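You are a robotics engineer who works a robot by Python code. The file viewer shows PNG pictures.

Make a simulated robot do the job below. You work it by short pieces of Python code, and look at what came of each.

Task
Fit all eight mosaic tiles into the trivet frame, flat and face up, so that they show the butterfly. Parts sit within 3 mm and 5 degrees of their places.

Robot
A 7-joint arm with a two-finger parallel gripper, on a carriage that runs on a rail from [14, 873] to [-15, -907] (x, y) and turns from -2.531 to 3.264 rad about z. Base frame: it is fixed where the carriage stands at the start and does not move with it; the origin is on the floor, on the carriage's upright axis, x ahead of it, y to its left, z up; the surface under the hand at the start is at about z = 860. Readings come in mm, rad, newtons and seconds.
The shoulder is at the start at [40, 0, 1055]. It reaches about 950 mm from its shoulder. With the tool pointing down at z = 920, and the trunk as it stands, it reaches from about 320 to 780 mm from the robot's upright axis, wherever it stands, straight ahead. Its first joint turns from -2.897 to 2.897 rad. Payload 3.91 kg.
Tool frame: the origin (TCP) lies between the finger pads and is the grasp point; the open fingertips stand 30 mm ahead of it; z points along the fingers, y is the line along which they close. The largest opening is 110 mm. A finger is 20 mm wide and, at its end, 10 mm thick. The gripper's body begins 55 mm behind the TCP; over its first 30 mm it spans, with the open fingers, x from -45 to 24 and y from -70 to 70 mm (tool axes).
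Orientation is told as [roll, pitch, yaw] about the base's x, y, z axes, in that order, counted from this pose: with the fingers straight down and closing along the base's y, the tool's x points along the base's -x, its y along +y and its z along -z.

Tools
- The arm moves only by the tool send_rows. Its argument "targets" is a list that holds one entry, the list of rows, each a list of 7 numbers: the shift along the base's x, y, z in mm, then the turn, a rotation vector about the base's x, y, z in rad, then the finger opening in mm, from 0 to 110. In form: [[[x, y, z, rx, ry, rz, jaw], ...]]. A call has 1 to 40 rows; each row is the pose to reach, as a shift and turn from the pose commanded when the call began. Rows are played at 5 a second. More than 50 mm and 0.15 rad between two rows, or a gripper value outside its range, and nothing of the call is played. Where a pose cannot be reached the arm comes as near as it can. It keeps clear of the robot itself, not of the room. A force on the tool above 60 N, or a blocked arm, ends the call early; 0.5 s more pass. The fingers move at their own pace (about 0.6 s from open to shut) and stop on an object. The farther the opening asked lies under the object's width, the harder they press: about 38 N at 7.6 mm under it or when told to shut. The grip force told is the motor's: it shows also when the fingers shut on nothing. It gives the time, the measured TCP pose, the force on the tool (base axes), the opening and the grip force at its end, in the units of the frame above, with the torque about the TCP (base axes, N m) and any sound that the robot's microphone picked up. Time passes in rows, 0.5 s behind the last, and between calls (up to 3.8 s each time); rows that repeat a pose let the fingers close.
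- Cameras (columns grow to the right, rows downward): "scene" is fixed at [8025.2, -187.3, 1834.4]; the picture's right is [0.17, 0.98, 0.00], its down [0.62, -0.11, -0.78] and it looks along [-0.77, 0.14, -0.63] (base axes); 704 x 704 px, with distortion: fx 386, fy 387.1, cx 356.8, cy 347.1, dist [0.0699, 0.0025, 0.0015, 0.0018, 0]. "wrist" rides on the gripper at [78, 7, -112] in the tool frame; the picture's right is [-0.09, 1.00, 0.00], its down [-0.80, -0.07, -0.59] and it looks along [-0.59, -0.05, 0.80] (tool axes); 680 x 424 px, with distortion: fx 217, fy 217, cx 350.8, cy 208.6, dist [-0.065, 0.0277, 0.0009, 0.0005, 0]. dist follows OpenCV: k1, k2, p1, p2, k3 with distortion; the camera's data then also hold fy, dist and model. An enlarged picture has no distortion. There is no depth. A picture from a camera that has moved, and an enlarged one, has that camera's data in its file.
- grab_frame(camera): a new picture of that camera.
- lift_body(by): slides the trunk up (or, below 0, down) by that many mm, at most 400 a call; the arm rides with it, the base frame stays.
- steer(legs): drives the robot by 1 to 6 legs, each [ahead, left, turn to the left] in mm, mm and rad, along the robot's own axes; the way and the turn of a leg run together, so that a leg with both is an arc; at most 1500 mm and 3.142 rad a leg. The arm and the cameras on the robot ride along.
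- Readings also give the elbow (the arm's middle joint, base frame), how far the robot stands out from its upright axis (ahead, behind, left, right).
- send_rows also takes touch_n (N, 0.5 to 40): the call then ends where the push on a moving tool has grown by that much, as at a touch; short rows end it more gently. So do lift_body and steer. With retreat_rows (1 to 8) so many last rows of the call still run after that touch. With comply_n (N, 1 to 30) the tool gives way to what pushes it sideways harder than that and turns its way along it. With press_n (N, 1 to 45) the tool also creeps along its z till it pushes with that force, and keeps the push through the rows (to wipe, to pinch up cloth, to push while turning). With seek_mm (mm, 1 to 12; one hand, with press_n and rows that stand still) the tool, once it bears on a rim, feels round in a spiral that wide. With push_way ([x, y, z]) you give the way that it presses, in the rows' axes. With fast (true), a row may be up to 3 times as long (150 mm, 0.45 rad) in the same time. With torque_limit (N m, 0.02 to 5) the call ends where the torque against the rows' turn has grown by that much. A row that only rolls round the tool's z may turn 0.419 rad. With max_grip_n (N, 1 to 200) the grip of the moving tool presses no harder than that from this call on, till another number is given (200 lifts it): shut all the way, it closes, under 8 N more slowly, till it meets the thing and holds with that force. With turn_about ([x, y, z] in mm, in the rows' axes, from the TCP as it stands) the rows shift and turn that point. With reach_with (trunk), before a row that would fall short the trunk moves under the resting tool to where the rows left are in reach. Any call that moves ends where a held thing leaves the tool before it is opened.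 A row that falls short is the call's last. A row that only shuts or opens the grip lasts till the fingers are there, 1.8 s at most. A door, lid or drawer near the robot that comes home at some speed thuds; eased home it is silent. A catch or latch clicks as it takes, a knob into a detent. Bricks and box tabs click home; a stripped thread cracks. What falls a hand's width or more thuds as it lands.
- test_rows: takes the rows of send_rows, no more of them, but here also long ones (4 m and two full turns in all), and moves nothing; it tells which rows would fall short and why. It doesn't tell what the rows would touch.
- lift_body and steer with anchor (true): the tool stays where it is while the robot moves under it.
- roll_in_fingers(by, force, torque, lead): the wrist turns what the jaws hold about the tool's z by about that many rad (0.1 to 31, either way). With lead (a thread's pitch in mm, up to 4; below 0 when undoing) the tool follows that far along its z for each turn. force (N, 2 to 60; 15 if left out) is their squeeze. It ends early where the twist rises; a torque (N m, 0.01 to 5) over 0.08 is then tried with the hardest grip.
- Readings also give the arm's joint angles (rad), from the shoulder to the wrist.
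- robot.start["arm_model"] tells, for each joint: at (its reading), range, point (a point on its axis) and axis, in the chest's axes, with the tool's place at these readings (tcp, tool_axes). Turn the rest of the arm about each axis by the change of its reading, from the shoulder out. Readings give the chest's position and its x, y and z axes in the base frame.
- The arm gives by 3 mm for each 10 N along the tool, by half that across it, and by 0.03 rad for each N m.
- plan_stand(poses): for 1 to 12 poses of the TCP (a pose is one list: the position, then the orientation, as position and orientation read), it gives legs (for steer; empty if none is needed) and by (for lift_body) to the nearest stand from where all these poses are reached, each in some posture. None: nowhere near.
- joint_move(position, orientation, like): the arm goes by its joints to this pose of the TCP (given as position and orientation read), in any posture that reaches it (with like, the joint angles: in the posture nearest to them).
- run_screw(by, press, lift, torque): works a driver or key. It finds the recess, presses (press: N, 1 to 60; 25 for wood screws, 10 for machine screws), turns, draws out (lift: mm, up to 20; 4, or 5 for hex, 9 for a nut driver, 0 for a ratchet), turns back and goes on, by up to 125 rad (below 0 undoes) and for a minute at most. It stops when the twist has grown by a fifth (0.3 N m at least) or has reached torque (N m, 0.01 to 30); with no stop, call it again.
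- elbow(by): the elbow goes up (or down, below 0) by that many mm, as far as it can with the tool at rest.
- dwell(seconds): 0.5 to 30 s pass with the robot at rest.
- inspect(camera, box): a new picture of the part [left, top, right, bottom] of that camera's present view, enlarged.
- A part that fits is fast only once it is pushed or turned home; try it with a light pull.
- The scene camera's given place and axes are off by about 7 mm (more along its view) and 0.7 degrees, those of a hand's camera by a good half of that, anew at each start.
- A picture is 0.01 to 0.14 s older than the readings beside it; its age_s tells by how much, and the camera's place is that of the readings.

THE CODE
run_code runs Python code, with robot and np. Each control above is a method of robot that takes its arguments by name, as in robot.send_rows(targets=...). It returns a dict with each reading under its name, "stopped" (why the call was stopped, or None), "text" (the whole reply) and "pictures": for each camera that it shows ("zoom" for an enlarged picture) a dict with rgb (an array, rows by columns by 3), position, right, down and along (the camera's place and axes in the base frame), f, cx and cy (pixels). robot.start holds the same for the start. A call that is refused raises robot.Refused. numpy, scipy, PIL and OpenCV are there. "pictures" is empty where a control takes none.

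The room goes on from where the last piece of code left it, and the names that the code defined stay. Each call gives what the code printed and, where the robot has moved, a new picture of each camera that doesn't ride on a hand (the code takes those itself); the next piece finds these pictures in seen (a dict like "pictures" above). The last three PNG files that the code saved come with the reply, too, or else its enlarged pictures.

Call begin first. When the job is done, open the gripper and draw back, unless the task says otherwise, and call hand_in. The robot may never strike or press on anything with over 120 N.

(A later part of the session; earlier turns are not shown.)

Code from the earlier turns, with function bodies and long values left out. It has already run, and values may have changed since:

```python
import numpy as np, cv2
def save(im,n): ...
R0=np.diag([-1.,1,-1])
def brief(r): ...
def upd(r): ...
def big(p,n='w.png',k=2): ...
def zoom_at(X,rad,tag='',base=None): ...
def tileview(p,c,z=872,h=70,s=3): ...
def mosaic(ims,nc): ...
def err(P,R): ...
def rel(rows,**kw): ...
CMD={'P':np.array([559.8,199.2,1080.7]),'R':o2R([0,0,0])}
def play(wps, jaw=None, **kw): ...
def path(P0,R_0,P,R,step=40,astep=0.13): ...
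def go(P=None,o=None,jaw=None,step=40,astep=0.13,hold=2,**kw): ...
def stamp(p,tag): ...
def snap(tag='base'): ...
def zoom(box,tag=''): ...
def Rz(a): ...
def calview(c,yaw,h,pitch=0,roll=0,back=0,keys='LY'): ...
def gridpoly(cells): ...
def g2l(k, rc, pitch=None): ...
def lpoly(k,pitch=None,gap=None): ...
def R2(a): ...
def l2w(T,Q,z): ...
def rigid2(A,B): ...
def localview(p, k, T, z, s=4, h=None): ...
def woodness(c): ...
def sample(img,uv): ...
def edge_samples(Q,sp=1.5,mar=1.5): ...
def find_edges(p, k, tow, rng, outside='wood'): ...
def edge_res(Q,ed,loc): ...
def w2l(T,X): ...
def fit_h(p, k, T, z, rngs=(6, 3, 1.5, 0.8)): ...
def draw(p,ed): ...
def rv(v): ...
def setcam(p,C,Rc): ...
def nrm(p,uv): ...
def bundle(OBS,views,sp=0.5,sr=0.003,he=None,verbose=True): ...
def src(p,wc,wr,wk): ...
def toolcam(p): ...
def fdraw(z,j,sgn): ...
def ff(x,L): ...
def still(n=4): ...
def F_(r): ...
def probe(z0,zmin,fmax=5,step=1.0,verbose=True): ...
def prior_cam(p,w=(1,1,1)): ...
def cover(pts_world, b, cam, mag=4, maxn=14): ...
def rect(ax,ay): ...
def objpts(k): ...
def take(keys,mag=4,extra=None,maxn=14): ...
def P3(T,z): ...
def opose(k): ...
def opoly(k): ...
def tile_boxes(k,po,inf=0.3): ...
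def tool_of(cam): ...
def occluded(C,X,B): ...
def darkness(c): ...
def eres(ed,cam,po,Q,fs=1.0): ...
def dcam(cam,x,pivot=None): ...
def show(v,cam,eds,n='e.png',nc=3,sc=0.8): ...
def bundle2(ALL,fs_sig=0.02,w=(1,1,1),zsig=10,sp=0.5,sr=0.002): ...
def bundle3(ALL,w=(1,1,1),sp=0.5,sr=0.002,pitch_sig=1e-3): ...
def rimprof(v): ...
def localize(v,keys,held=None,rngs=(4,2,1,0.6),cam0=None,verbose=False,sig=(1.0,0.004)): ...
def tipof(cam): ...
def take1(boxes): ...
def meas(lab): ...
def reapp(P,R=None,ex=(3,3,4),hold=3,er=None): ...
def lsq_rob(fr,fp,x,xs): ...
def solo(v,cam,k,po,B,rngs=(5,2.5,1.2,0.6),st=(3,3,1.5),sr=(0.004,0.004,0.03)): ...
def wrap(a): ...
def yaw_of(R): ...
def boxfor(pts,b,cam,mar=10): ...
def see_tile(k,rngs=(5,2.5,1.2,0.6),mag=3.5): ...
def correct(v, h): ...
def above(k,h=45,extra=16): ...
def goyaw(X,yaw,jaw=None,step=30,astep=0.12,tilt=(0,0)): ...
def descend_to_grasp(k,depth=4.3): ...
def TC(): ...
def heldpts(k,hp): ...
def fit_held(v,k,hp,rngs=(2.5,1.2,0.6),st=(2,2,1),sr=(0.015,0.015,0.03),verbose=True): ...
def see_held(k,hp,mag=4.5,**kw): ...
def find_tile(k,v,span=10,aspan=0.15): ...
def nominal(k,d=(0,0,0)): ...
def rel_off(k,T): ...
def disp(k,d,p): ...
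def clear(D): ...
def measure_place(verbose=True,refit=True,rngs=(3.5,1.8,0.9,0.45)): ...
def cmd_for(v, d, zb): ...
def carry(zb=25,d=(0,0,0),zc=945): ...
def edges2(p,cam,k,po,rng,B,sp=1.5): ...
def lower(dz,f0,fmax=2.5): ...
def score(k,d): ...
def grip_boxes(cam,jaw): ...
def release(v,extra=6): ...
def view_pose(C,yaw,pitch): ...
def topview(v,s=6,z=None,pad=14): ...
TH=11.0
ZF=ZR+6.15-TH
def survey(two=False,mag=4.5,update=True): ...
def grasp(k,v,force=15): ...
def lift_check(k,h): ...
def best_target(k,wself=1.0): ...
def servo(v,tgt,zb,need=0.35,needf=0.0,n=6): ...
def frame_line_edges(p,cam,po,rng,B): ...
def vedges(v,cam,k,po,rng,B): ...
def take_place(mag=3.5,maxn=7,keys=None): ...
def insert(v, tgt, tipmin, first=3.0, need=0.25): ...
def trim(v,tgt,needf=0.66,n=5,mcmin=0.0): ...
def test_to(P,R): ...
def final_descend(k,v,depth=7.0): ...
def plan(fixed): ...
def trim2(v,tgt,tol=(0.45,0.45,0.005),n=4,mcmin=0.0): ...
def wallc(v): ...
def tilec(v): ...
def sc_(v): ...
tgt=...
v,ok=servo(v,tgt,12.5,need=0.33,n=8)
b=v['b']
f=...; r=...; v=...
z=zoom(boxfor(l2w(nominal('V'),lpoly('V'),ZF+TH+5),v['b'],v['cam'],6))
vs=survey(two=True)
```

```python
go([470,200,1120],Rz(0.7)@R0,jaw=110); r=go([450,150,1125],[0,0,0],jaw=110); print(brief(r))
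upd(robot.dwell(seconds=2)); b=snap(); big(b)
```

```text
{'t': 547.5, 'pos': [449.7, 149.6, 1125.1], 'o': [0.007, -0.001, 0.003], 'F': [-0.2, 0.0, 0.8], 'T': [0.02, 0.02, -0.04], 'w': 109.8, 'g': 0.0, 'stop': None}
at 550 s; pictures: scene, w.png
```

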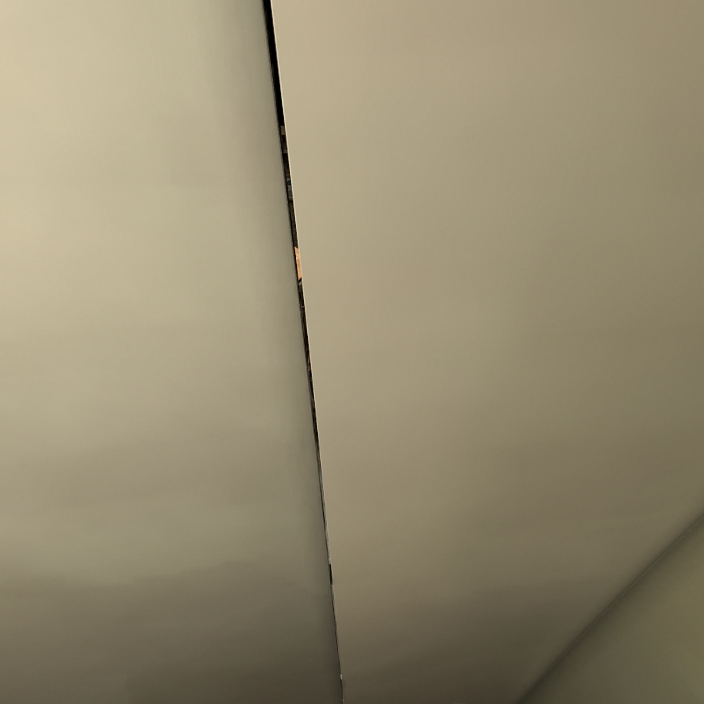

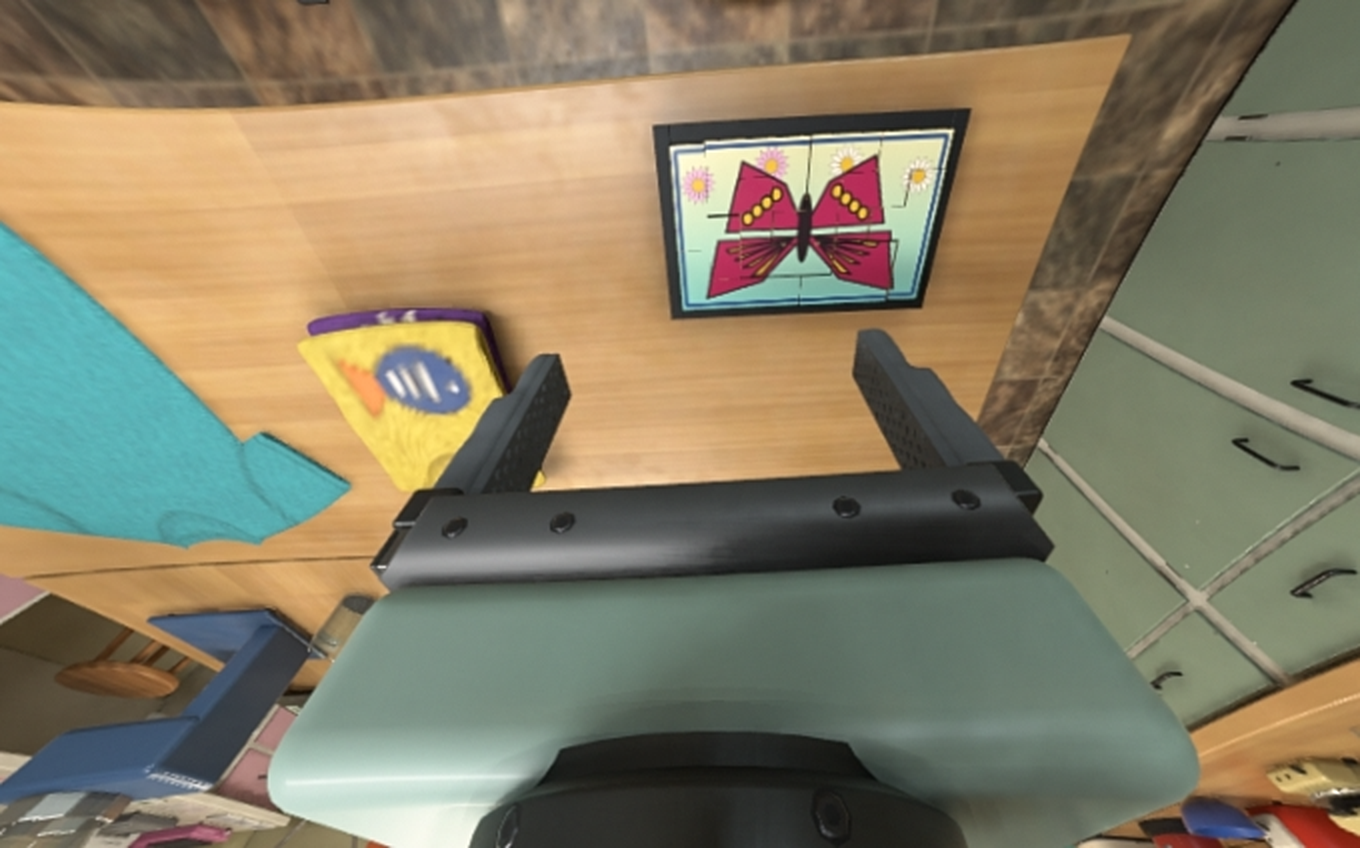

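Request:
hand_in()

```text
Handed in.
```

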